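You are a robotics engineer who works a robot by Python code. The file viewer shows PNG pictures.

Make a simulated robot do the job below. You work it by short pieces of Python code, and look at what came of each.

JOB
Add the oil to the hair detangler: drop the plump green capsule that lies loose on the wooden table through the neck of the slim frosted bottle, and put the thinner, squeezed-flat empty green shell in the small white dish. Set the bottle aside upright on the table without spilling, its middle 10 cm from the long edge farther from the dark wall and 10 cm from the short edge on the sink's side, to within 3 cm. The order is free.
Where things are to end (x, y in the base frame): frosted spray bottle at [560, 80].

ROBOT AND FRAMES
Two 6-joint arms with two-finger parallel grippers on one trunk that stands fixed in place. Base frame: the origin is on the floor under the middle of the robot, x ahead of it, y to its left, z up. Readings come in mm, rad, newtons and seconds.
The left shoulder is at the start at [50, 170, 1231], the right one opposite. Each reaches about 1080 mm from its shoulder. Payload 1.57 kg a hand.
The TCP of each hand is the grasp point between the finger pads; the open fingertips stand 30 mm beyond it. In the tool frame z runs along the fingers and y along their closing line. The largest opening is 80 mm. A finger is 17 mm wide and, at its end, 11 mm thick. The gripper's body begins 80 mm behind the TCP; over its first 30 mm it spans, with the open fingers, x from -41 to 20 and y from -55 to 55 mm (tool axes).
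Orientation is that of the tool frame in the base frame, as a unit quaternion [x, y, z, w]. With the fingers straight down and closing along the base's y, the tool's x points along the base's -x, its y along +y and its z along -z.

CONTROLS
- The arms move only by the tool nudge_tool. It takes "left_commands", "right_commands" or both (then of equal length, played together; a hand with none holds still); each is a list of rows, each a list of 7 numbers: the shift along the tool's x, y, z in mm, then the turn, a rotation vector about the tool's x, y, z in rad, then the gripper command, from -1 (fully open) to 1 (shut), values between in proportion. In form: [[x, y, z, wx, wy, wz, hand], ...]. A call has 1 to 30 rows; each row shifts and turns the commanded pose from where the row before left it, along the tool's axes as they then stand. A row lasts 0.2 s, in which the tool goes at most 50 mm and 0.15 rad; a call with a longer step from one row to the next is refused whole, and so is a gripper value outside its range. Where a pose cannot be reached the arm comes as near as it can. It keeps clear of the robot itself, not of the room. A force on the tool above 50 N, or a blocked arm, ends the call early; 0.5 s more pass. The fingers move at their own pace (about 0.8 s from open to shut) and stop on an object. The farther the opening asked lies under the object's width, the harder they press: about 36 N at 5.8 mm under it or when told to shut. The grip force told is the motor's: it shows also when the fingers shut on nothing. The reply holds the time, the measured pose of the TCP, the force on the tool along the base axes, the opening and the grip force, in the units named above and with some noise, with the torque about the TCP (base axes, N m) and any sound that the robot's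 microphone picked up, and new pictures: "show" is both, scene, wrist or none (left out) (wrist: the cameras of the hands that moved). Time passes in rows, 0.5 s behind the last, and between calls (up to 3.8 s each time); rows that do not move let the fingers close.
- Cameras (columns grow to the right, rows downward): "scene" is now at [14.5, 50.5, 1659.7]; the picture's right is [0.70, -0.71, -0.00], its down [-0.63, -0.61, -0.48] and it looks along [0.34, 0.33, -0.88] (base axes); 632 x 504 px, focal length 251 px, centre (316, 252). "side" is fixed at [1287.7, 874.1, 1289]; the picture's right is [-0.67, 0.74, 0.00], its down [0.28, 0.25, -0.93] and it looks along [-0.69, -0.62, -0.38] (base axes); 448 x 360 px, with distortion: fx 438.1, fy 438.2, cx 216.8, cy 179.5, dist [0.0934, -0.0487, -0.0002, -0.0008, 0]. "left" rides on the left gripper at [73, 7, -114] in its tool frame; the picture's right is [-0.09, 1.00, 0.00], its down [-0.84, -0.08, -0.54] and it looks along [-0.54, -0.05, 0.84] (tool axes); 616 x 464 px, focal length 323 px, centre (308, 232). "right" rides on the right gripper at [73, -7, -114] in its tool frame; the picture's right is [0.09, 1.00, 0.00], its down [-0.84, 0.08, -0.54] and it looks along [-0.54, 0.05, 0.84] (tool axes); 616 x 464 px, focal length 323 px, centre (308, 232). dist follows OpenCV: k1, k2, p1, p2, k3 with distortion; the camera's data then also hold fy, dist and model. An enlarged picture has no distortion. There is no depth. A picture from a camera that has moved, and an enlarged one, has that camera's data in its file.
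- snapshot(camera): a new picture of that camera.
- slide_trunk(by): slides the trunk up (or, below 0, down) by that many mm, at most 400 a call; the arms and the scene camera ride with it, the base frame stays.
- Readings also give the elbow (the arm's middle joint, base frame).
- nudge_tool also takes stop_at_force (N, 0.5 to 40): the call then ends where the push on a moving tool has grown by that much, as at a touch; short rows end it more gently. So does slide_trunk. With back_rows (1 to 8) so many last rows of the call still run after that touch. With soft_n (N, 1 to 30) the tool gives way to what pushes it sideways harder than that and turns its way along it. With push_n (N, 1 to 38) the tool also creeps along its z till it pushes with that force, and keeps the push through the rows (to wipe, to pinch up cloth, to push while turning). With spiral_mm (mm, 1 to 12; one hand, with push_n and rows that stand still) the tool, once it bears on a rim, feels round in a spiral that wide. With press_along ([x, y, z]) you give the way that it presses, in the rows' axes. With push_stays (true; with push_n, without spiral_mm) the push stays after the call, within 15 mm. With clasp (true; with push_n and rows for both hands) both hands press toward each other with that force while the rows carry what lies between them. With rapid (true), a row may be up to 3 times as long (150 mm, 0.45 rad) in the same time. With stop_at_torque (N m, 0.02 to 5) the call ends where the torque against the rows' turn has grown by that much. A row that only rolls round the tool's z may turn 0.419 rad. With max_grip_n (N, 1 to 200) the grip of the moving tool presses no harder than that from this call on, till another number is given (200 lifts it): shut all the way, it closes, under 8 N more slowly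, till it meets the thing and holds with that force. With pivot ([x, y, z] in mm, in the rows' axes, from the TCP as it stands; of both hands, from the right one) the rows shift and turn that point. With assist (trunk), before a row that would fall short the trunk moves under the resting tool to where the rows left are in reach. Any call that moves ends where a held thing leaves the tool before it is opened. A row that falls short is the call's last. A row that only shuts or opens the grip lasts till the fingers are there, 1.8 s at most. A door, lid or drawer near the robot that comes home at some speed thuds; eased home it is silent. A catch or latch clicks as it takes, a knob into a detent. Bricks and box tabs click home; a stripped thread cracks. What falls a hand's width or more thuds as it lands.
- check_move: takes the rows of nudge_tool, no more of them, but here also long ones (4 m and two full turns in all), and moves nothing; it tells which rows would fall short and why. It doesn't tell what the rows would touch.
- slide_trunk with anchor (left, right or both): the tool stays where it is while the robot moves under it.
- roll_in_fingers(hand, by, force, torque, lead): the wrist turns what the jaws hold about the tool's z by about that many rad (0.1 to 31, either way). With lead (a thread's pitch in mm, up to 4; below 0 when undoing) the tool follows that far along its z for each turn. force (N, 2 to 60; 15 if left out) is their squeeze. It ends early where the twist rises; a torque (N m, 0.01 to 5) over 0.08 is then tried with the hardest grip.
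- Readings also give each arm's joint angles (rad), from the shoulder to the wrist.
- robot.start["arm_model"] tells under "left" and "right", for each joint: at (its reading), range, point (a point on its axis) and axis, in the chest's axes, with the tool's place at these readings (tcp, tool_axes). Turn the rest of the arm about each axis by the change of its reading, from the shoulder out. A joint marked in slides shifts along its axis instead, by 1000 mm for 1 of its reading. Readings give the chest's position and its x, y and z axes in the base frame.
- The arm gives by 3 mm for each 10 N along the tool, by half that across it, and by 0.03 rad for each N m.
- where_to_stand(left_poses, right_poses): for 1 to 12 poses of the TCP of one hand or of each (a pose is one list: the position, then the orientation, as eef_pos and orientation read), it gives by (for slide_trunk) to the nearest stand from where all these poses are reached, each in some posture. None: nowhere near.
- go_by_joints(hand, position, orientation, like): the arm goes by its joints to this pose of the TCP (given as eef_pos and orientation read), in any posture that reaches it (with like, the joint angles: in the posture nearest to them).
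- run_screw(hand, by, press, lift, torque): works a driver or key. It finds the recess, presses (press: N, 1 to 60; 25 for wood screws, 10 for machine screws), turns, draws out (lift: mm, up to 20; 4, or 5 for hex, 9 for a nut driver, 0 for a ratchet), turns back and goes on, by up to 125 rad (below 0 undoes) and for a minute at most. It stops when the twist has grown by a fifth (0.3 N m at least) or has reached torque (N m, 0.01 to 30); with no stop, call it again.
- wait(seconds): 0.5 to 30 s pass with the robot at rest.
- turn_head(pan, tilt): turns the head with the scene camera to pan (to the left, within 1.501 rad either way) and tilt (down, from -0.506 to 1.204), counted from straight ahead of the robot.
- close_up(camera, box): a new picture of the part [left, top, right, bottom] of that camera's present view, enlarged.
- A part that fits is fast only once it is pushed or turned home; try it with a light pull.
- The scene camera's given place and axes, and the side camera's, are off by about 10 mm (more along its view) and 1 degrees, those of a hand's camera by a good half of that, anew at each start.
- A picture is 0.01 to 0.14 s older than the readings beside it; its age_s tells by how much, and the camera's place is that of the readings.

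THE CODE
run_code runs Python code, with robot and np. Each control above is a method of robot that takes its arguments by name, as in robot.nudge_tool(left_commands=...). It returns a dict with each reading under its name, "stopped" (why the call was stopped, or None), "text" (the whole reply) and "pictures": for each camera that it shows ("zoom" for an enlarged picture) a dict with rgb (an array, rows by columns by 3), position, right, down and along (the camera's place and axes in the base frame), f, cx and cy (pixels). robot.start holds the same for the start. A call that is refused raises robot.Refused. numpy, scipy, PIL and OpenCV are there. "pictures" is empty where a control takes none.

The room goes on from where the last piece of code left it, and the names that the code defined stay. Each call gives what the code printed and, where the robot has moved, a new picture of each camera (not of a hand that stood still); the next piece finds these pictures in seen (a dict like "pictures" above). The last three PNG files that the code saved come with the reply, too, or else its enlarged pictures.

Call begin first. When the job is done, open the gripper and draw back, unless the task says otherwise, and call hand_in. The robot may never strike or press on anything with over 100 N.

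Request:
begin()

```text
The code runs in /workdir/runs/start0.
time_s: 0.0
left_eef_pos: [793.9, 170.8, 1008.9]
left_orientation: [-0.001, 1.0, -0.001, -0.001]
left_wrist_force: [0.3, 0.3, -0.4]
left_torque: [-0.02, -0.02, 0.02]
left_finger_gap: 80.0
left_grip_force: 0.0
left_joint angles: [0.0, 0.0, 0.14, 0.202, 0.0, -1.571, 0.0]
left_elbow: [692.1, 170.1, 1230.3]
right_eef_pos: [793.3, -169.1, 1009.4]
right_orientation: [0.001, 1.0, 0.001, -0.001]
right_wrist_force: [0.8, 0.3, 0.1]
right_torque: [0.0, 0.02, -0.04]
right_finger_gap: 80.1
right_grip_force: 0.1
right_joint angles: [0.0, 0.0, 0.148, 0.194, 0.0, -1.571, 0.0]
right_elbow: [694.0, -168.8, 1235.0]
trunk travel left (down, up): [-736.0, 234.0]
chest position: [2.6, 0.2, 1230.1]
chest axes: [[1.0, 0.0, -0.0018], [0.0, 1.0, 0.0], [0.0018, 0.0, 1.0]]
head pan, tilt: [0.775, 1.073]
at 0 s; pictures: scene, right, left, side
```

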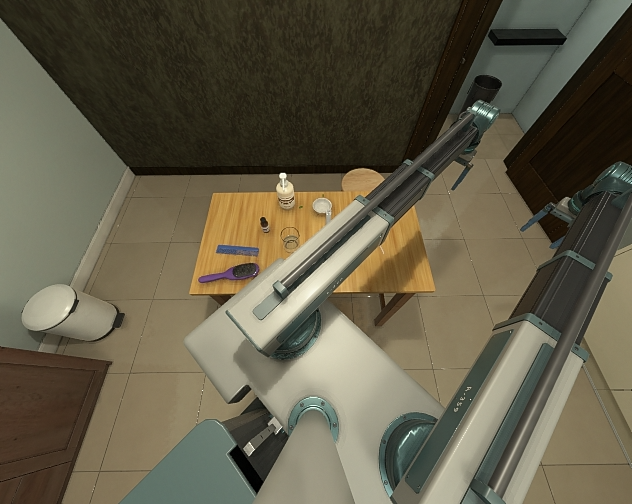

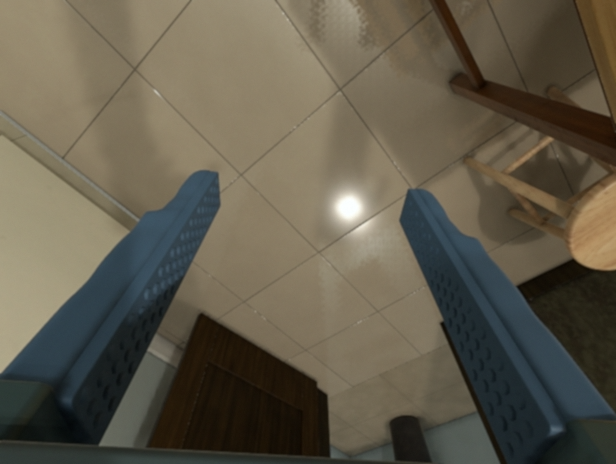

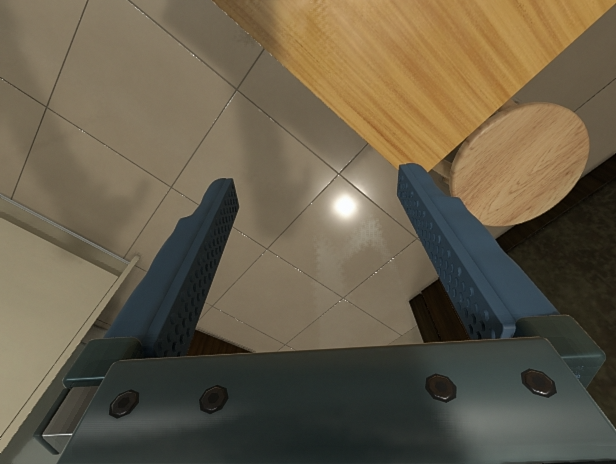

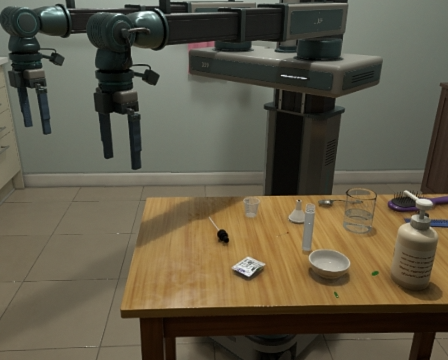

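```python
import pprint
print(robot.start.keys())
pprint.pprint(robot.start['arm_model'])
for k,v in robot.start['pictures'].items():
    print(k,{a:b for a,b in v.items() if a!='rgb'})
r=robot.close_up(camera='side',box=[200,170,448,330])
r=robot.close_up(camera='side',box=[280,230,400,320])
r=robot.close_up(camera='scene',box=[180,160,440,310])
```

```text
dict_keys(['stopped', 'text', 'time_s', 'left_eef_pos', 'left_orientation', 'left_wrist_force', 'left_torque', 'left_finger_gap', 'left_grip_force', 'left_joint angles', 'left_elbow', 'right_eef_pos', 'right_orientation', 'right_wrist_force', 'right_torque', 'right_finger_gap', 'right_grip_force', 'right_joint angles', 'right_elbow', 'trunk travel left (down, up)', 'chest position', 'chest axes', 'head pan, tilt', 'pictures', 'arm_model'])
{'left': {'at': [0.0, 0.0, 0.13928, 0.20228, 0.0, -1.5701, 0.0],
          'axis': [[-0.0018, 0.0, 1.0],
                   [0.0, 0.0, 0.0],
                   [1.0, 0.0, 0.0018],
                   [1.0, 0.0, 0.0018],
                   [-1.0, 0.0, -0.0018],
                   [0.0, -1.0, -0.0001],
                   [-0.0025, -0.0001, 1.0]],
          'point': [[48.0, 170.0, -109.2],
                    [47.8, 170.0, 0.8],
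                    [467.1, 170.0, 1.5],
                    [689.5, 170.0, 1.9],
                    [689.5, 170.0, 1.9],
                    [789.5, 170.0, 2.1],
                    [789.6, 170.0, -62.9]],
          'range': [[-1.8675, 1.8675],
                    [0.0, 0.0],
                    [0.0, 0.24435],
                    [0.0, 0.24435],
                    [-2.86234, 2.86234],
                    [-2.00713, 2.00713],
                    [-3.00197, 3.00197]],
          'slides': [False, False, True, True, False, False, False],
          'tcp': [790.0, 170.0, -217.9],
          'tool_axes': [[-1.0, 0.0, -0.0025],
                        [0.0, 1.0, 0.0001],
                        [0.0025, 0.0001, -1.0]]},
 'right': {'at': [0.0, 0.00017, 0.14783, 0.19391, 0.0, -1.5701, 0.0],
           'axis': [[0.0018, 0.0, -1.0],
                    [0.0, 0.0, 0.0],
                    [1.0, 0.0, 0.0018],
                    [1.0, 0.0, 0.0018],
                    [1.0, 0.0, 0.0018],
                    [0.0, -1.0, 0.0],
                    [0.0025, 0.0, -1.0]],
           'point': [[48.0, -170.0, -109.2],
                     [47.8, -170.0, 0.8],
                     [475.6, -170.0, 1.6],
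                     [689.5, -170.0, 1.9],
                     [689.5, -170.0, 1.9],
                     [789.5, -170.0, 2.1],
                     [789.6, -170.0, -62.9]],
           'range': [[-1.8675, 1.8675],
                     [0.0, 0.0],
                     [0.0, 0.24435],
                     [0.0, 0.24435],
                     [-2.86234, 2.86234],
                     [-2.00713, 2.00713],
                     [-3.00197, 3.00197]],
           'slides': [False, False, True, True, False, False, False],
           'tcp': [790.0, -170.0, -217.9],
           'tool_axes': [[-1.0, 0.0, -0.0025],
                         [0.0, 1.0, 0.0],
                         [0.0025, 0.0, -1.0]]}}
scene {'position': array([  14.5,   50.5, 1659.7]), 'right': array([ 0.6996, -0.7145, -0.0012]), 'down': array([-0.6286, -0.6146, -0.4767]), 'along': array([ 0.3398,  0.3342, -0.8791]), 'f': 250.9, 'cx': 316.0, 'cy': 252.0, 'age_s': 0.03}
right {'position': array([ 721.4, -176.1, 1123. ]), 'right': array([-9.260e-02,  9.958e-01, -3.000e-04]), 'down': array([0.8374, 0.078 , 0.541 ]), 'along': array([ 0.5387,  0.0499, -0.8409]), 'f': 322.8, 'cx': 308.0, 'cy': 232.0, 'age_s': 0.017}
left {'position': array([ 720.1,  177.4, 1122.6]), 'right': array([0.0917, 0.9957, 0.0015]), 'down': array([ 0.8375, -0.0779,  0.5409]), 'along': array([ 0.5387, -0.0483, -0.841 ]), 'f': 322.8, 'cx': 308.0, 'cy': 232.0, 'age_s': 0.038}
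side {'position': array([1287.7,  874.1, 1289. ]), 'right': array([-0.6708,  0.7416,  0.    ]), 'down': array([ 0.2798,  0.2531, -0.9261]), 'along': array([-0.6868, -0.6213, -0.3773]), 'f': 438.1, 'cx': 216.8, 'cy': 179.5, 'fy': 438.2, 'dist': array([ 0.0934, -0.0487, -0.0002, -0.0008,  0.    ]), 'model': 'radial', 'age_s': 0.041}
at 0 s; pictures: 002_zoom.png, 003_zoom.png, 004_zoom.png
```

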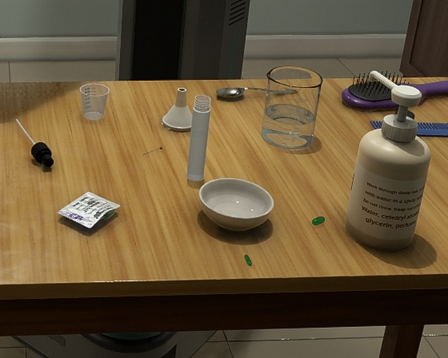

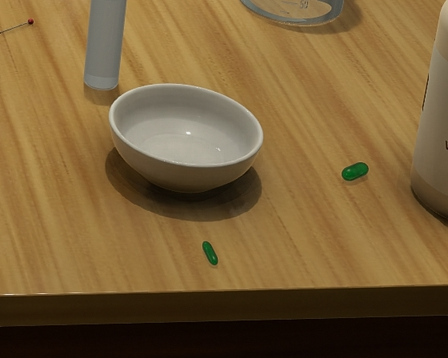

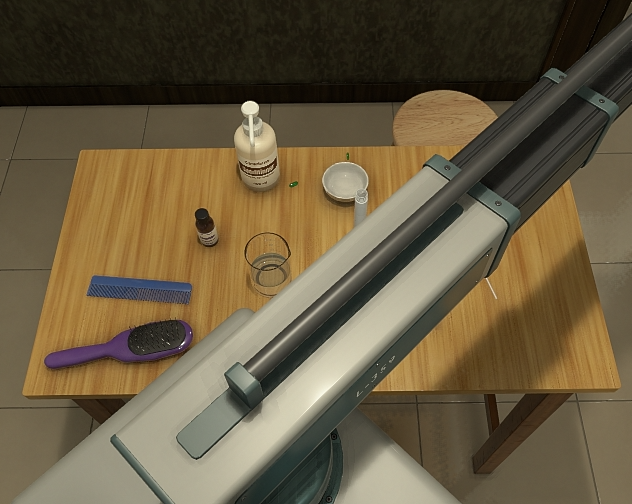

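```python
import cv2
from PIL import Image
from scipy.spatial.transform import Rotation as R
np.set_printoptions(precision=3,suppress=True,linewidth=150)
def ray(p,u,v):
    if 'dist' in p and p.get('dist') is not None:
        K=np.array([[p['f'],0,p['cx']],[0,p.get('fy',p['f']),p['cy']],[0,0,1]])
        x,y=cv2.undistortPoints(np.array([[[u,v]]],float),K,np.array(p['dist']))[0,0]
    else:
        x,y=(u-p['cx'])/p['f'],(v-p['cy'])/p['f']
    d=np.array(p['along'])+x*np.array(p['right'])+y*np.array(p['down'])
    return np.array(p['position'],float),d/np.linalg.norm(d)
def onz(p,u,v,z):
    o,d=ray(p,u,v); return o+d*(z-o[2])/d[2]
def tri(*obs):
    A=np.zeros((3,3));b=np.zeros(3);rs=[]
    for p,u,v in obs:
        o,d=ray(p,u,v);M=np.eye(3)-np.outer(d,d);A+=M;b+=M@o;rs.append((o,M))
    X=np.linalg.solve(A,b)
    return X,np.array([np.linalg.norm(M@(X-o)) for o,M in rs])
def proj(p,X):
    d=np.array(X,float)-p['position']
    z=d@p['along']
    return np.array([p['cx']+p['f']*(d@p['right'])/z,p['cy']+p['f']*(d@p['down'])/z])
zs=robot.close_up(camera='side',box=[200,170,448,330])['pictures']['zoom']
zc=robot.close_up(camera='scene',box=[180,160,440,310])['pictures']['zoom']
print({a:b for a,b in zs.items() if a!='rgb'})
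print({a:b for a,b in zc.items() if a!='rgb'})
for n,a,b in [('caps',(318.5,220.5),(293.5,185)),('shell',(247.5,260),(347.5,156.5)),('dish',(236,199),(345,180)),('bottletop',(202,98),(362,193)),('pump',(406,93),(250,106)),('glass',(293,80),(267,249))]:
    print(n,*tri((zs,*a),(zc,*b)))
s0=robot.start['pictures']
print('corner',*tri((s0['side'],121,311),(zc,558,147)))
print('corner',*tri((s0['side'],147,197),(zc,620,389)))
```

```text
{'position': array([1287.7,  874.1, 1289. ]), 'right': array([-0.671,  0.742,  0.   ]), 'down': array([ 0.28 ,  0.253, -0.926]), 'along': array([-0.687, -0.621, -0.377]), 'f': 806.6, 'cx': 30.8, 'cy': 50.7, 'age_s': 0.041}
{'position': array([  14.5,   50.5, 1659.7]), 'right': array([ 0.7  , -0.715, -0.001]), 'down': array([-0.629, -0.615, -0.477]), 'along': array([ 0.34 ,  0.334, -0.879]), 'f': 609.8, 'cx': 330.6, 'cy': 293.3, 'age_s': 0.03}
caps [479.882 596.892 759.111] [5.503 5.503]
shell [600.791 572.562 758.43 ] [6.17 6.17]
dish [540.73  522.72  784.508] [5.907 5.907]
bottletop [490.81  439.814 867.861] [5.284 5.284]
pump [453.088 656.748 931.682] [6.288 6.288]
glass [317.947 479.533 847.198] [7.352 7.352]
corner [909.381 301.456 754.296] [5.975 5.975]
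corner [560.081 -49.48  759.427] [5.941 5.941]
at 0 s; pictures: 005_zoom.png, 006_zoom.png
```

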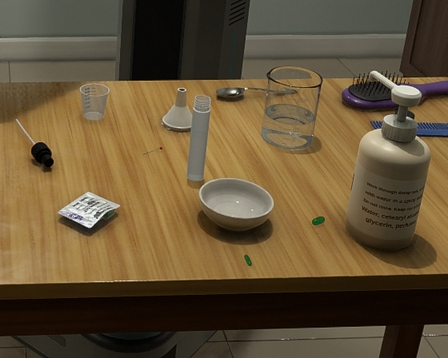

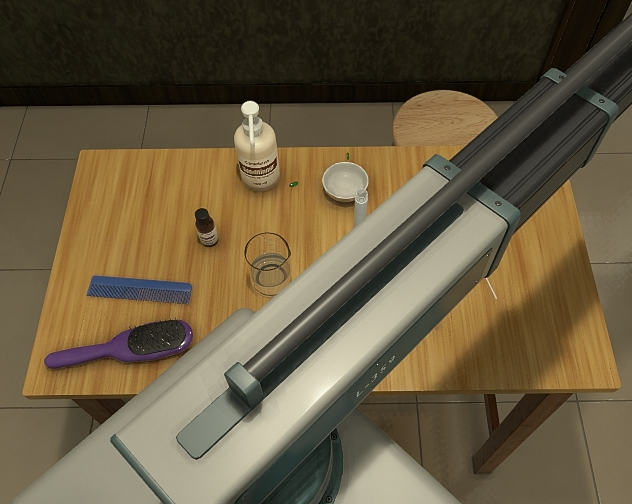

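```python
last=dict(robot.start)
G={'left':-1.0,'right':-1.0}
def upd(r):
    global last
    last=r
    return r
def pose(h='left'):
    return np.array(last[h+'_eef_pos'],float),R.from_quat(last[h+'_orientation'])
R0=R.from_quat([0,1,0,0])
def ori(yaw,tilt=0,roll=0):
    # yaw deg about base z; tilt deg: fingers swing outward (along yaw direction)
    return R.from_euler('z',yaw,degrees=True)*R.from_euler('y',-tilt,degrees=True)*R.from_euler('x',roll,degrees=True)*R0
def rows_to(p0,r0,p1,r1,g,step=30,ang=0.1):
    rv=(r0.inv()*r1).as_rotvec()
    n=int(max(1,np.ceil(np.linalg.norm(p1-p0)/step),np.ceil(np.linalg.norm(rv)/ang)))
    rows=[];rc=r0
    for i in range(n):
        d=rc.inv().apply((p1-p0)/n)
        rows.append([*map(float,d),*map(float,rv/n),float(g)])
        rc=rc*R.from_rotvec(rv/n)
    return rows
def rep(h='left'):
    p,r=pose(h)
    print('t',last['time_s'],h,'pos',p,'z',r.apply([0,0,1]),'y',r.apply([0,1,0]),'F',last[h+'_wrist_force'],'gap',last[h+'_finger_gap'],'gf',last[h+'_grip_force'],'stop',last['stopped'],'\n  q',last[h+'_joint angles'],'chest',last['chest position'])
    for l in last['text'].split('\n'):
        if 'sound' in l.lower() or 'short' in l.lower() or 'heard' in l.lower(): print('  !!',l)
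def goto(p1=None,r1=None,h='left',g=None,step=30,ang=0.1,show='none',quiet=False,**kw):
    p0,r0=pose(h)
    p1=p0 if p1 is None else np.array(p1,float)
    r1=r0 if r1 is None else r1
    if g is not None: G[h]=g
    rows=rows_to(p0,r0,p1,r1,G[h],step,ang)
    for i in range(0,len(rows),30):
        a={h+'_commands':rows[i:i+30]}
        if show!='none': a['show']=show
        r=upd(robot.nudge_tool(**a,**kw))
        if r['stopped']: break
    if not quiet: rep(h)
    return r
def chk(p1,r1,h='left'):
    p0,r0=pose(h)
    rows=rows_to(p0,r0,np.array(p1,float),r1,G[h],50,0.15)
    print(robot.check_move(**{h+'_commands':rows})['text'])
def gapcmd(mm): return 1-2*mm/80.
print(ori(45,30).apply([0,0,1]))
chk([545,490,1010],ori(35))
r=goto([545,490,1010],ori(35))
print(r['text'])
```

```text
[ 0.354  0.354 -0.866]
every row is in reach
t 3.5 left pos [ 545.7  490.3 1008.5] z [ 0.001 -0.004 -1.   ] y [-0.571  0.821 -0.004] F [0.2, -0.1, -0.4] gap 80.0 gf 0.0 stop None 
  q [0.576, 0.0, 0.066, 0.124, 0.003, -1.571, 0.033] chest [2.2, 0.7, 1230.1]
time_s: 3.5
left_eef_pos: [545.7, 490.3, 1008.5]
left_orientation: [-0.299, 0.954, -0.002, 0.0]
left_wrist_force: [0.2, -0.1, -0.4]
left_torque: [-0.02, -0.01, 0.02]
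left_finger_gap: 80.0
left_grip_force: 0.0
left_joint angles: [0.576, 0.0, 0.066, 0.124, 0.003, -1.571, 0.033]
left_elbow: [460.7, 436.2, 1230.9]
right_eef_pos: [793.0, -168.7, 1009.7]
right_orientation: [0.001, 1.0, 0.001, -0.001]
right_wrist_force: [0.4, 0.2, 0.2]
right_torque: [0.0, -0.03, 0.0]
right_finger_gap: 80.1
right_grip_force: 0.0
right_joint angles: [0.0, 0.0, 0.148, 0.194, 0.0, -1.571, 0.0]
right_elbow: [694.0, -168.8, 1235.0]
left joints allow a turn about the tool's z of: [2.967, -2.967]
trunk travel left (down, up): [-736.0, 234.0]
chest position: [2.2, 0.7, 1230.1]
chest axes: [[1.0, 0.0, -0.0015], [0.0, 1.0, -0.0004], [0.0015, 0.0004, 1.0]]
head pan, tilt: [0.775, 1.073]
at 3 s; pictures: scene, left, side
```

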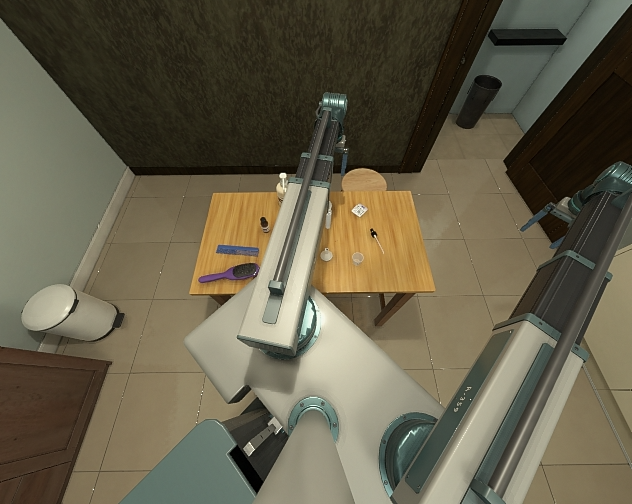

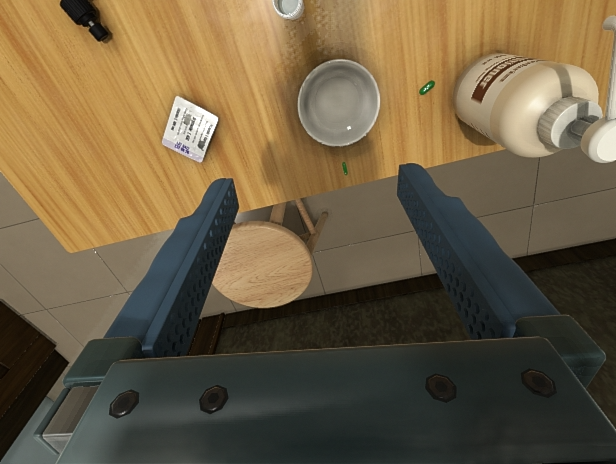

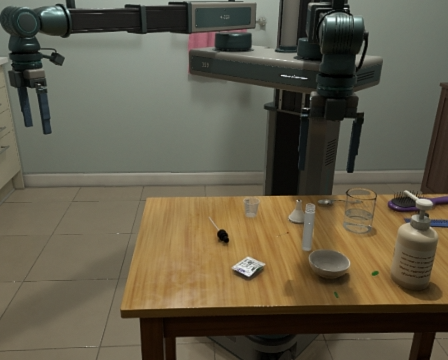

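```python
V={}
V['a']=robot.close_up(camera='left',box=[240,0,480,180])['pictures']['zoom']
r=goto([460,400,1010],ori(35))
V['b0']=robot.snapshot(camera='left')['pictures']['left']
V['b']=robot.close_up(camera='left',box=[220,70,460,250])['pictures']['zoom']
```

```text
t 4.7 left pos [ 486.   427.1 1010.4] z [-0.004  0.005 -1.   ] y [-0.572  0.82   0.006] F [0.5, -0.1, -0.6] gap 80.0 gf 0.0 stop None 
  q [0.529, 0.0, 0.024, 0.08, -0.007, -1.571, 0.079] chest [2.3, 1.4, 1230.9]
  !! left hand out of reach, approached as far as the arm can: row 4 (row 4: the arm can't take that pose from this posture; short by 13.0 mm and 0.0 rad)
at 5 s; pictures: scene, left, side, 010_zoom.png, 013_zoom.png
```

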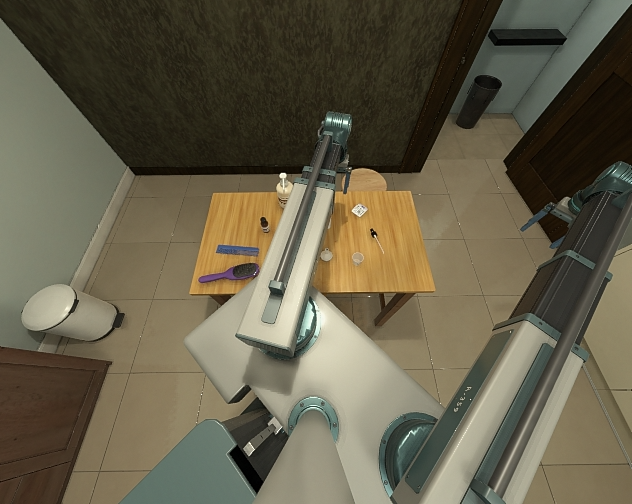

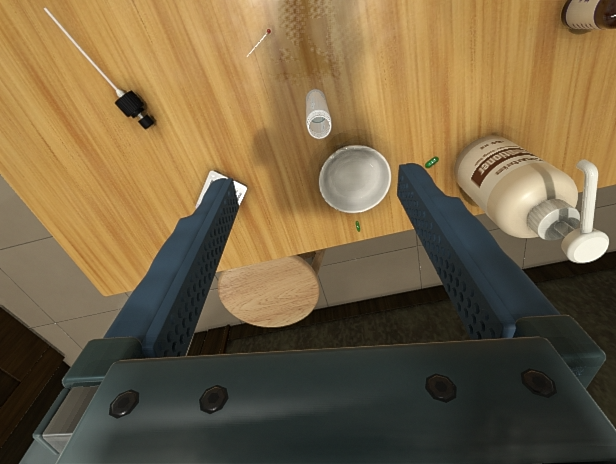

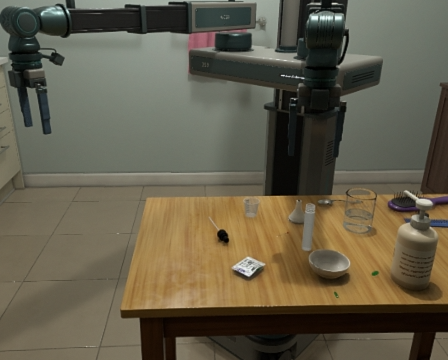

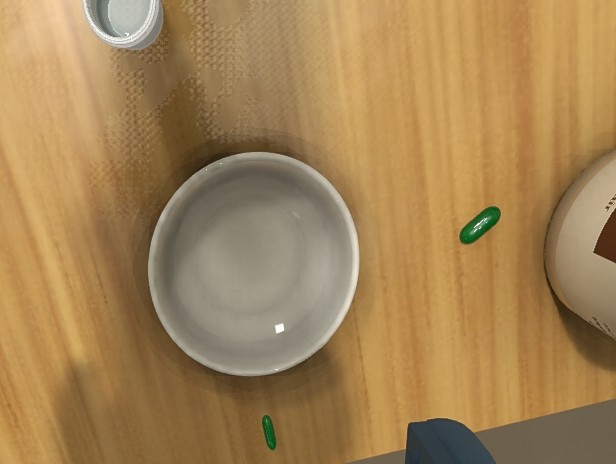

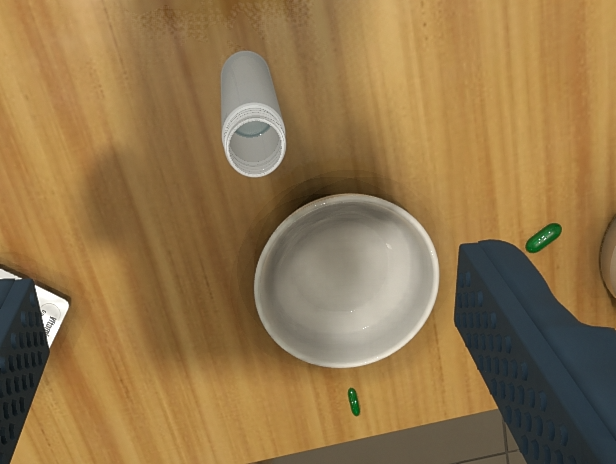

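```python
print(r['text'])
for n,a,b in [('caps',(480.5,225),(544,237.5)),('caps e1',(462,241),(527,249)),('caps e2',(499,209),(561,226)),('shell',(269.5,432),(354,402)),('dish',(253.5,263.5),(346.5,280))]:
    print(n,*tri((V['a'],*a),(V['b'],*b)))
print(onz(V['b'],254.5,147,866),onz(V['b'],226,147,866),onz(V['b'],285,147,866))
for p in [[460,400,1010],[470,415,1010],[420,380,1010]]:
    chk(p,ori(35))
V['bz']=robot.close_up(camera='left',box=[280,80,360,140])['pictures']['zoom']
V['s1']=robot.close_up(camera='side',box=[270,195,350,260])['pictures']['zoom']
```

```text
time_s: 4.7
left_eef_pos: [486.0, 427.1, 1010.4]
left_orientation: [-0.3, 0.954, 0.003, -0.001]
left_wrist_force: [0.5, -0.1, -0.6]
left_torque: [0.07, 0.0, 0.03]
left_finger_gap: 80.0
left_grip_force: 0.0
left_joint angles: [0.529, 0.0, 0.024, 0.08, -0.007, -1.571, 0.079]
left_elbow: [398.9, 372.0, 1229.7]
left hand out of reach, approached as far as the arm can: row 4 (row 4: the arm can't take that pose from this posture; short by 13.0 mm and 0.0 rad)
right_eef_pos: [794.6, -169.5, 1007.8]
right_orientation: [0.001, 1.0, 0.001, -0.001]
right_wrist_force: [0.3, -0.6, 0.1]
right_torque: [-0.03, 0.01, -0.01]
right_finger_gap: 80.1
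right_grip_force: 0.1
right_joint angles: [0.0, 0.0, 0.148, 0.194, 0.0, -1.571, 0.0]
right_elbow: [695.2, -168.4, 1231.1]
left joints allow a turn about the tool's z of: [2.967, -2.793]
trunk travel left (down, up): [-736.0, 234.0]
chest position: [2.3, 1.4, 1230.9]
chest axes: [[1.0, 0.0, -0.0014], [0.0, 1.0, -0.0005], [0.0014, 0.0005, 1.0]]
head pan, tilt: [0.775, 1.073]
caps [468.605 594.411 745.729] [1.252 1.252]
caps e1 [477.374 592.646 743.113] [1.364 1.364]
caps e2 [460.106 596.16  748.183] [1.13 1.13]
shell [590.198 568.291 744.026] [1.25 1.25]
dish [525.709 515.559 770.525] [1.107 1.107]
[475.703 431.895 866.   ] [479.989 424.317 866.   ] [471.114 440.007 866.   ]
every row is in reach
every row is in reach
every row is in reach
at 5 s; pictures: scene, side, 018_zoom.png, 019_zoom.png
```

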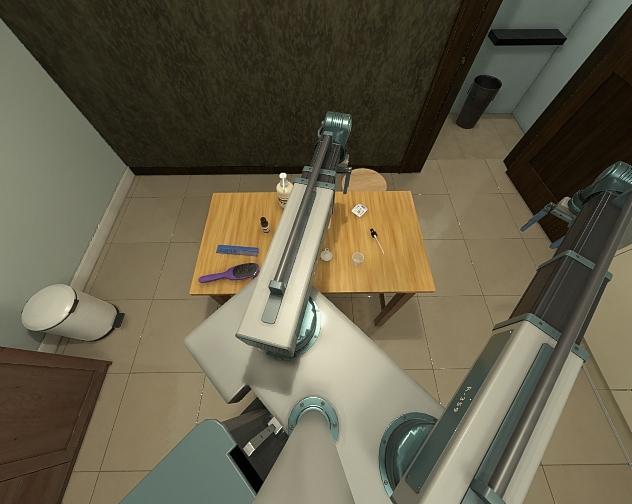

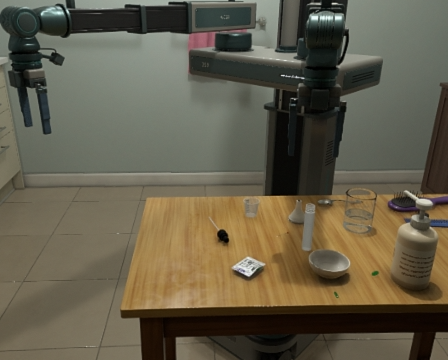

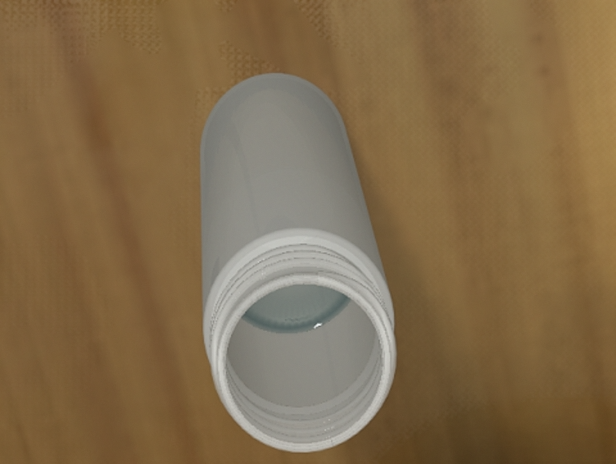

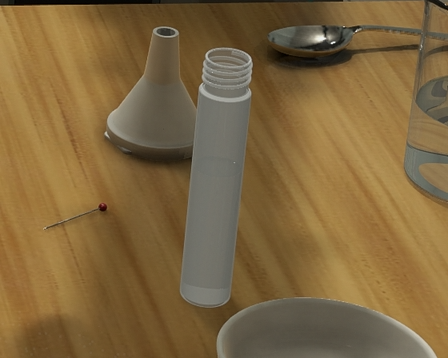

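```python
sc=robot.snapshot(camera='scene')['pictures']['scene']; sd=robot.snapshot(camera='side')['pictures']['side']
print('plate corner',*tri((sc,184,340),(sd,382,57)))
for z in (1080,1100):
    print([onz(sc,*uv,z) for uv in [(184,340),(233,402),(232,296),(320,292),(440,404)]])
def blobs(p,kind='green',minA=12):
    im=p['rgb'].astype(np.uint8)
    f=im.astype(float)
    if kind=='green':
        m=(f[...,1]>f[...,0]*1.15+4)&(f[...,1]>f[...,2]*1.15+4)
    else:
        m=(f[...,0]>f[...,1]*1.9+10)&(f[...,0]>f[...,2]*1.9+10)
    m=cv2.morphologyEx(m.astype(np.uint8),cv2.MORPH_CLOSE,np.ones((3,3),np.uint8))
    cs,_=cv2.findContours(m,cv2.RETR_EXTERNAL,cv2.CHAIN_APPROX_NONE)
    out=[]
    for c in cs:
        hull=cv2.convexHull(c); mm=np.zeros_like(m); cv2.fillConvexPoly(mm,hull,1)
        ys,xs=np.nonzero(mm)
        if len(xs)>=minA: out.append(dict(c=np.array([xs.mean(),ys.mean()]),A=len(xs),hull=hull[:,0,:],rect=cv2.minAreaRect(hull)))
    return out
CAL=[]
def calshot():
    r=robot.snapshot(camera='left'); p=r['pictures']['left']
    CAL.append(p)
    print(len(CAL)-1,p['position'],[(b['c'].round(1),b['A']) for b in blobs(p)])
    return r
rr=calshot(); print(rr.keys()); print(rr['text'])
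for P,o in [([545,470,1010],ori(0)),([560,500,1010],ori(-50)),([580,500,1010],ori(40)),([540,520,1010],ori(85)),([520,560,1010],ori(120)),([520,500,1010],ori(50))]:
    goto(P,o,step=20); upd(robot.wait(seconds=0.5)); calshot()
Image.fromarray(np.vstack([np.hstack([c['rgb'] for c in CAL[1:4]]),np.hstack([c['rgb'] for c in CAL[4:7]])]).astype(np.uint8)).save('cal.png')
```

```text
plate corner [-112.397  302.357 1120.908] [3.418 3.418]
[array([-123.798,  325.16 , 1080.   ]), array([-119.152,  152.234, 1080.   ]), array([  11.256,  331.506, 1080.   ]), array([ 166.25 ,  187.497, 1080.   ]), array([ 165.289, -143.15 , 1080.   ])]
[array([-119.051,  315.712, 1100.   ]), array([-114.565,  148.751, 1100.   ]), array([  11.344,  321.839, 1100.   ]), array([ 160.99 ,  182.798, 1100.   ]), array([ 160.063, -136.441, 1100.   ])]
0 [ 421.8  389.7 1123.4] [(array([357.4, 225.8]), 25), (array([431.1, 162. ]), 73)]
dict_keys(['stopped', 'text', 'taken', 'pictures'])
taken
t 7.2 left pos [ 542.6  468.5 1009.4] z [ 0.002 -0.002 -1.   ] y [-0.002  1.    -0.002] F [0.0, 0.3, -0.6] gap 80.0 gf 0.0 stop None 
  q [0.548, 0.0, 0.059, 0.115, 0.002, -1.567, -0.545] chest [2.3, 1.3, 1230.9]
1 [ 469.4  475.7 1123.6] [(array([398.1, 137.5]), 48), (array([434. ,  10.2]), 155)]
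t 10.1 left pos [ 559.5  500.2 1009.5] z [ 0.001 -0.003 -1.   ] y [ 0.768  0.64  -0.001] F [0.2, 0.5, -0.4] gap 80.0 gf 0.2 stop None 
  q [0.576, 0.0, 0.077, 0.129, 0.003, -1.569, -1.452] chest [2.3, 1.4, 1230.9]
2 [ 517.7  560.2 1123.4] [(array([377.2,  60.4]), 71)]
t 14.4 left pos [ 579.7  501.2 1008.8] z [-0.003  0.003 -1.   ] y [-0.645  0.765  0.004] F [0.1, 0.7, -0.1] gap 80.0 gf 0.1 stop None 
  q [0.557, 0.0, 0.087, 0.136, -0.003, -1.567, 0.145] chest [2.5, 1.5, 1230.9]
3 [ 519.7  459.5 1123.5] [(array([348.5, 144. ]), 40), (array([441.5,  63.4]), 122)]
t 15.8 left pos [ 564.2  506.4 1009.1] z [-0.004  0.003 -1.   ] y [-0.837  0.547  0.004] F [0.6, -0.5, -0.1] gap 80.0 gf 0.1 stop None 
  q [0.578, 0.0, 0.084, 0.131, -0.003, -1.573, 0.415] chest [2.3, 1.4, 1230.9]
  !! left hand out of reach, approached as far as the arm can: row 4 (row 4: the arm can't take that pose from this posture; short by 6.0 mm and 0.105 rad)
4 [ 521.2  450.2 1123.7] [(array([321.3, 156.8]), 37), (array([421.9, 109. ]), 91)]
t 19.1 left pos [ 521.9  561.8 1009.5] z [ 0.006  0.003 -1.   ] y [-0.865 -0.501 -0.007] F [-0.6, -0.4, 0.2] gap 80.0 gf 0.0 stop None 
  q [0.693, 0.0, 0.082, 0.127, 0.002, -1.564, 1.401] chest [2.2, 1.5, 1230.9]
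5 [ 552.2  495.6 1123.2] [(array([336.5, 141.4]), 78), (array([245.6,  71.6]), 67)]
t 22.6 left pos [ 519.8  499.4 1008.7] z [ 0.004 -0.003 -1.   ] y [-0.768  0.64  -0.004] F [-0.7, 0.5, 0.0] gap 80.0 gf 0.1 stop None 
  q [0.614, 0.0, 0.065, 0.108, 0.005, -1.569, 0.264] chest [2.3, 1.4, 1230.9]
6 [ 467.9  449.2 1123.7] [(array([306. , 183.3]), 31), (array([396.6, 130.1]), 77)]
at 23 s; pictures: scene, left, side, cal.png
```

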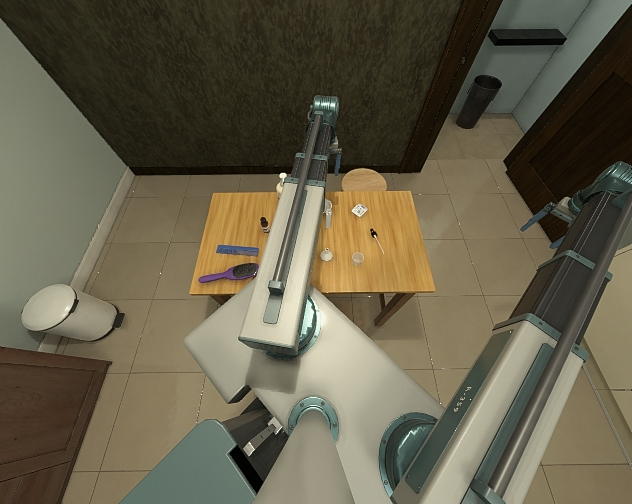

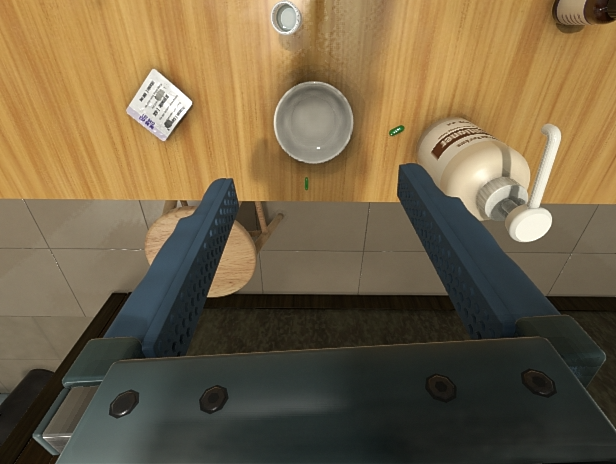

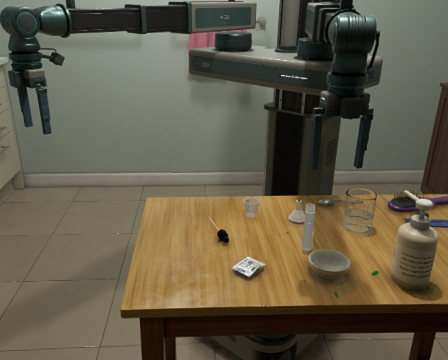

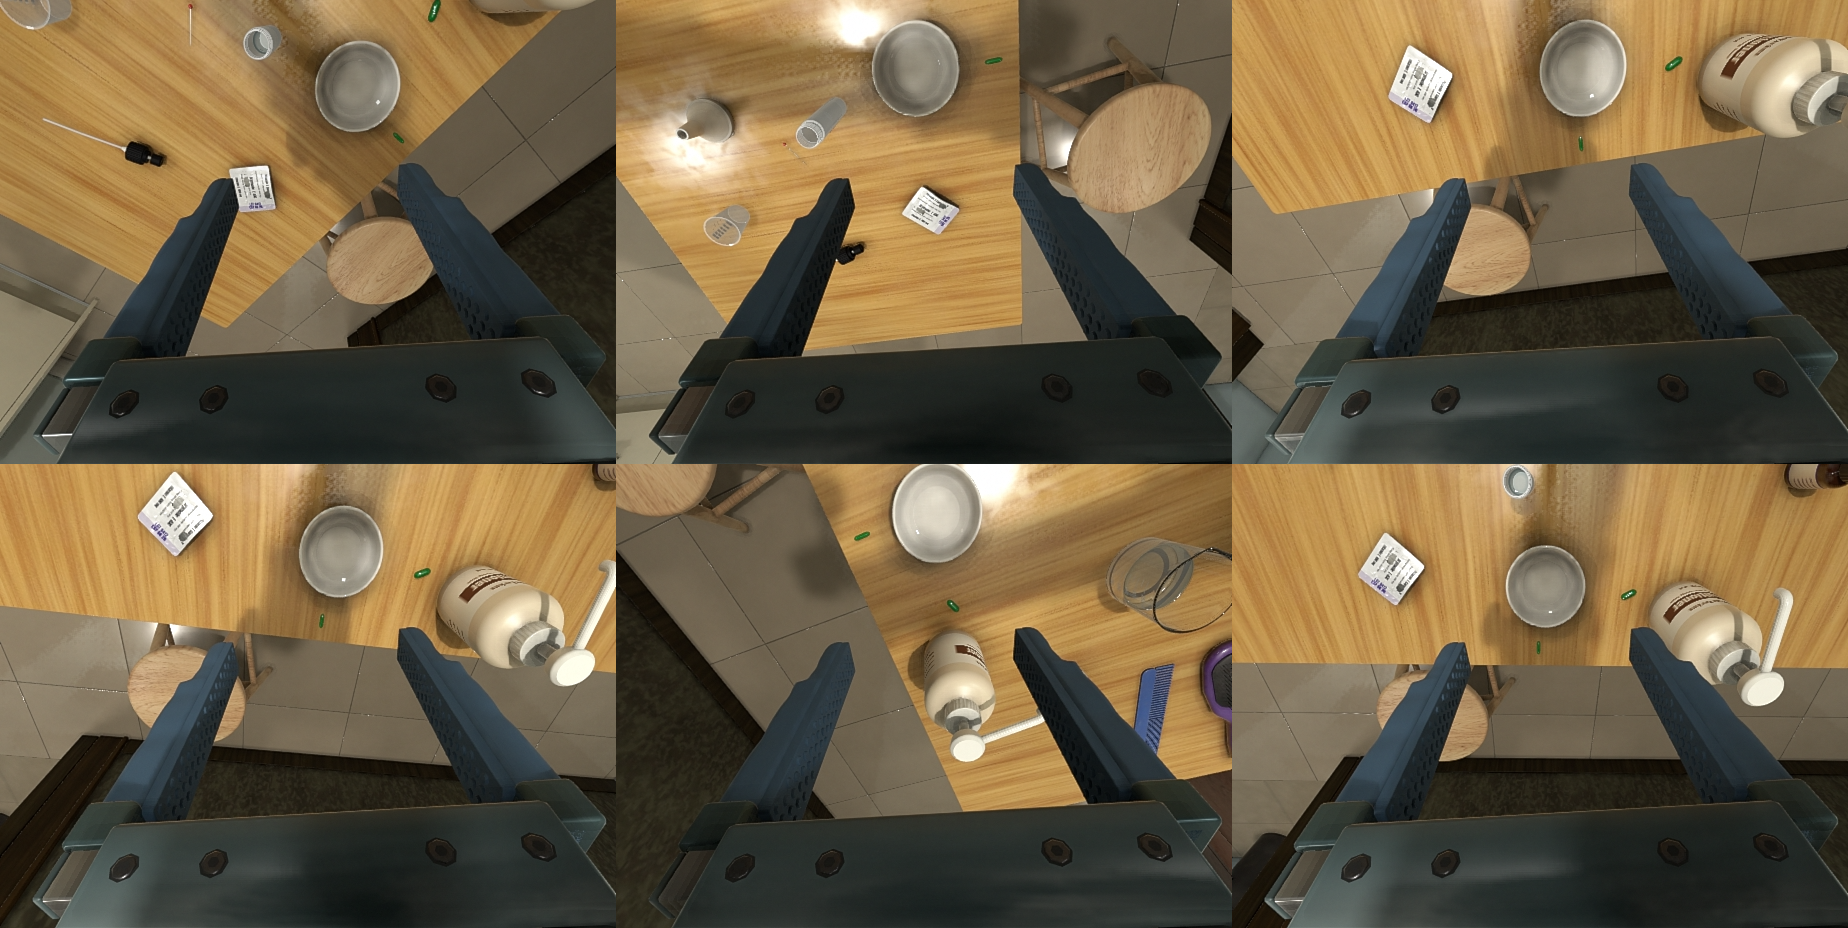

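```python
from scipy.optimize import least_squares
def corr(p,d):
    C=np.array([p['right'],p['down'],p['along']]).T
    C2=C@R.from_rotvec(d[3:6]).as_matrix()
    q=dict(p); q['position']=np.array(p['position'])+C@d[:3]
    q['right'],q['down'],q['along']=C2.T
    return q
OBS=[]  # (pic, name, uv)
guess={'caps':np.array([469,594,750.]),'shell':np.array([590,568,748.])}
for p in CAL+[V['a'],V['b']]:
    for b in blobs(p):
        for n,X in guess.items():
            if np.linalg.norm(proj(p,X)-b['c'])<15*p['f']/323: OBS.append((p,n,b['c']))
OBS+=[(CAL[0],'neck',(318.7,126.8)),(CAL[1],'neck',(259,43.5)),(CAL[2],'neck',(194,133.5)),(CAL[6],'neck',(285.5,18)),(V['bz'],'neck',(304.5,361)),
 (CAL[0],'pin',(268.5,31.5)),(CAL[1],'pin',(190,6.5)),(CAL[2],'pin',(168.5,145)),
 (CAL[0],'pump',(586.5,247)),(CAL[4],'pump',(572.5,204)),(CAL[5],'pump',(351.5,283)),(CAL[6],'pump',(531,225)),
 (CAL[0],'corner',(105,296)),(CAL[1],'corner',(226,328)),(CAL[2],'corner',(406,323.5)),(CAL[3],'corner',(45,213.5))]
guess.update(neck=np.array([478,434,860.]),pin=np.array([480,370,750.]),pump=np.array([440,650,925.]),corner=np.array([900,300,750.]))
def fit(OBS,guess,verbose=True):
    names=list(guess)
    def res(x):
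        out=[]
        for p,n,uv in OBS:
            i=names.index(n); out+=list((proj(corr(p,x[:6]),x[6+3*i:9+3*i])-uv)*323/p['f'])
        out+=list(x[:3]/4*0.7)+list(x[3:6]/0.01*0.7)
        return np.array(out)
    s=least_squares(res,np.r_[np.zeros(6),np.concatenate([guess[n] for n in names])],loss='soft_l1',x_scale='jac')
    P={n:s.x[6+3*i:9+3*i] for i,n in enumerate(names)}
    if verbose:
        print('d',s.x[:3],s.x[3:6]*1000,'rms',np.sqrt(np.mean(s.fun[:-6]**2))); 
        for n in P: print(n,P[n])
    return s.x[:6],P,s
DL,PT,s=fit(OBS,guess)
print(s.fun.round(1))
r=goto([520,500,990],ori(50),step=10); print(r['text'])
```

```text
d [-4.165  2.018  1.526] [ -5.442  10.627 -15.483] rms 0.5626552417852922
caps [472.196 594.436 743.05 ]
shell [595.288 570.356 741.914]
neck [483.697 434.523 848.32 ]
pin [452.567 359.192 744.963]
pump [441.502 652.546 919.031]
corner [911.186 296.968 740.741]
[ 0.   0.3  0.4  0.1  0.4 -0.2  0.4 -0.4  0.5 -0.  -0.8  0.2 -1.1  0.9  0.4 -0.6  0.5 -0.6  0.6  0.6  0.6  0.3  0.2 -0.8 -0.  -0.7 -0.7  0.6 -0.9
  0.9 -0.2  0.1 -0.1 -0.1  0.8 -0.2  0.2  0.2 -0.1  0.2 -0.4 -0.1 -0.  -0.2 -0.6  0.4  0.  -0.3 -0.1 -0.3  0.9  0.7 -0.3 -0.7 -0.3  1.5 -0.9 -0.9
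  0.5 -0.   0.7 -1.2  0.2  0.3 -1.3  0.  -0.7  0.4  0.3 -0.4  0.7 -1.1]
t 23.4 left pos [ 519.9  499.5 1008.7] z [ 0.003 -0.007 -1.   ] y [-0.771  0.637 -0.007] F [0.2, 0.2, -0.6] gap 80.0 gf 0.1 stop None 
  q [0.614, 0.0, 0.065, 0.108, 0.005, -1.569, 0.265] chest [2.3, 1.4, 1230.9]
  !! left hand out of reach, approached as far as the arm can: row 1 (row 1: the arm can't take that pose from this posture; short by 9.0 mm and 0.0 rad)
time_s: 23.4
left_eef_pos: [519.9, 499.5, 1008.7]
left_orientation: [-0.426, 0.905, -0.004, 0.0]
left_wrist_force: [0.2, 0.2, -0.6]
left_torque: [0.0, 0.01, 0.02]
left_finger_gap: 80.0
left_grip_force: 0.1
left_joint angles: [0.614, 0.0, 0.065, 0.108, 0.005, -1.569, 0.265]
left_elbow: [437.9, 440.8, 1230.9]
left hand out of reach, approached as far as the arm can: row 1 (row 1: the arm can't take that pose from this posture; short by 9.0 mm and 0.0 rad)
right_eef_pos: [794.5, -169.5, 1007.8]
right_orientation: [0.001, 1.0, 0.001, -0.001]
right_wrist_force: [0.3, -0.2, 0.6]
right_torque: [0.01, -0.02, 0.0]
right_finger_gap: 80.1
right_grip_force: 0.1
right_joint angles: [0.0, 0.0, 0.148, 0.194, 0.0, -1.571, 0.0]
right_elbow: [692.9, -172.4, 1232.0]
left joints allow a turn about the tool's z of: [3.142, -2.618]
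trunk travel left (down, up): [-736.0, 234.0]
chest position: [2.3, 1.4, 1230.9]
chest axes: [[1.0, 0.0, -0.0014], [0.0, 1.0, -0.0005], [0.0014, 0.0005, 1.0]]
head pan, tilt: [0.775, 1.073]
at 23 s; pictures: scene, side
```

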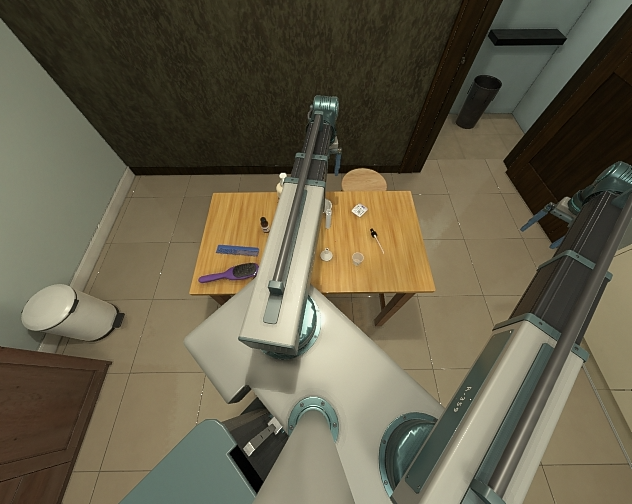

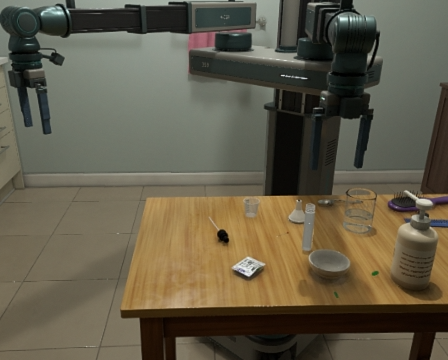

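```python
for dz in (1,2,3,5,-1,-2,-3,-5):
    print(dz,robot.check_move(left_commands=[[0,0,dz,0,0,0,-1]])['text'])
r=upd(robot.slide_trunk(by=10)); rep()
r=upd(robot.wait(seconds=0.5)); rep()
r=upd(robot.slide_trunk(by=2)); rep()
r=upd(robot.slide_trunk(by=-1)); rep()
ps=[];qs=[]
for i in range(6):
    r=upd(robot.wait(seconds=0.5)); ps.append(r['left_eef_pos']); qs.append(r['left_orientation'])
print(np.array(ps),np.array(qs), r['left_orientation'])
```

```text
1 every row is in reach
2 every row is in reach
3 every row is in reach
5 left hand would fall short: row 1 (row 1: the arm can't take that pose from this posture; short by 5.0 mm and 0.0 rad; no clear posture reaches the last pose from here; with assist the robot looks for a place from which the rows are in reach)
-1 every row is in reach
-2 every row is in reach
-3 left hand would fall short: row 1 (row 1: the arm can't take that pose from this posture; short by 3.0 mm and 0.0 rad; no clear posture reaches the last pose from here; with assist the robot looks for a place from which the rows are in reach)
-5 left hand would fall short: row 1 (row 1: the arm can't take that pose from this posture; short by 5.0 mm and 0.0 rad; no clear posture reaches the last pose from here; with assist the robot looks for a place from which the rows are in reach)
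t 24.3 left pos [ 520.   498.9 1017.9] z [ 0.003 -0.005 -1.   ] y [-0.771  0.637 -0.005] F [-0.3, -0.4, -0.5] gap 80.0 gf 0.1 stop None 
  q [0.614, 0.0, 0.065, 0.108, 0.005, -1.569, 0.265] chest [0.1, 1.8, 1239.7]
t 24.8 left pos [ 519.9  499.  1017.9] z [ 0.003 -0.007 -1.   ] y [-0.771  0.637 -0.007] F [0.1, -0.1, 0.5] gap 80.0 gf 0.1 stop None 
  q [0.614, 0.0, 0.065, 0.108, 0.005, -1.569, 0.265] chest [-0.0, 1.8, 1239.7]
t 25.4 left pos [ 518.7  498.9 1020.5] z [ 0.003 -0.007 -1.   ] y [-0.771  0.637 -0.007] F [-0.1, 1.2, 0.2] gap 80.0 gf 0.1 stop None 
  q [0.614, 0.0, 0.065, 0.108, 0.005, -1.569, 0.265] chest [1.4, 1.5, 1242.9]
t 26.2 left pos [ 519.9  499.9 1019.9] z [ 0.003 -0.007 -1.   ] y [-0.771  0.637 -0.007] F [0.1, -0.2, 0.2] gap 80.0 gf 0.1 stop None 
  q [0.614, 0.0, 0.065, 0.108, 0.005, -1.569, 0.265] chest [1.7, 0.2, 1241.1]
[[ 519.9  499.9 1020. ]
 [ 519.9  499.9 1020. ]
 [ 519.9  499.9 1020. ]
 [ 519.9  499.9 1020. ]
 [ 519.9  499.9 1020. ]
 [ 519.9  499.9 1020. ]] [[-0.426  0.905 -0.004  0.   ]
 [-0.426  0.905 -0.004  0.   ]
 [-0.426  0.905 -0.004  0.   ]
 [-0.426  0.905 -0.004  0.   ]
 [-0.426  0.905 -0.004  0.   ]
 [-0.426  0.905 -0.004  0.   ]] [-0.426, 0.905, -0.004, 0.0]
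at 29 s; pictures: scene, right, left, side
```

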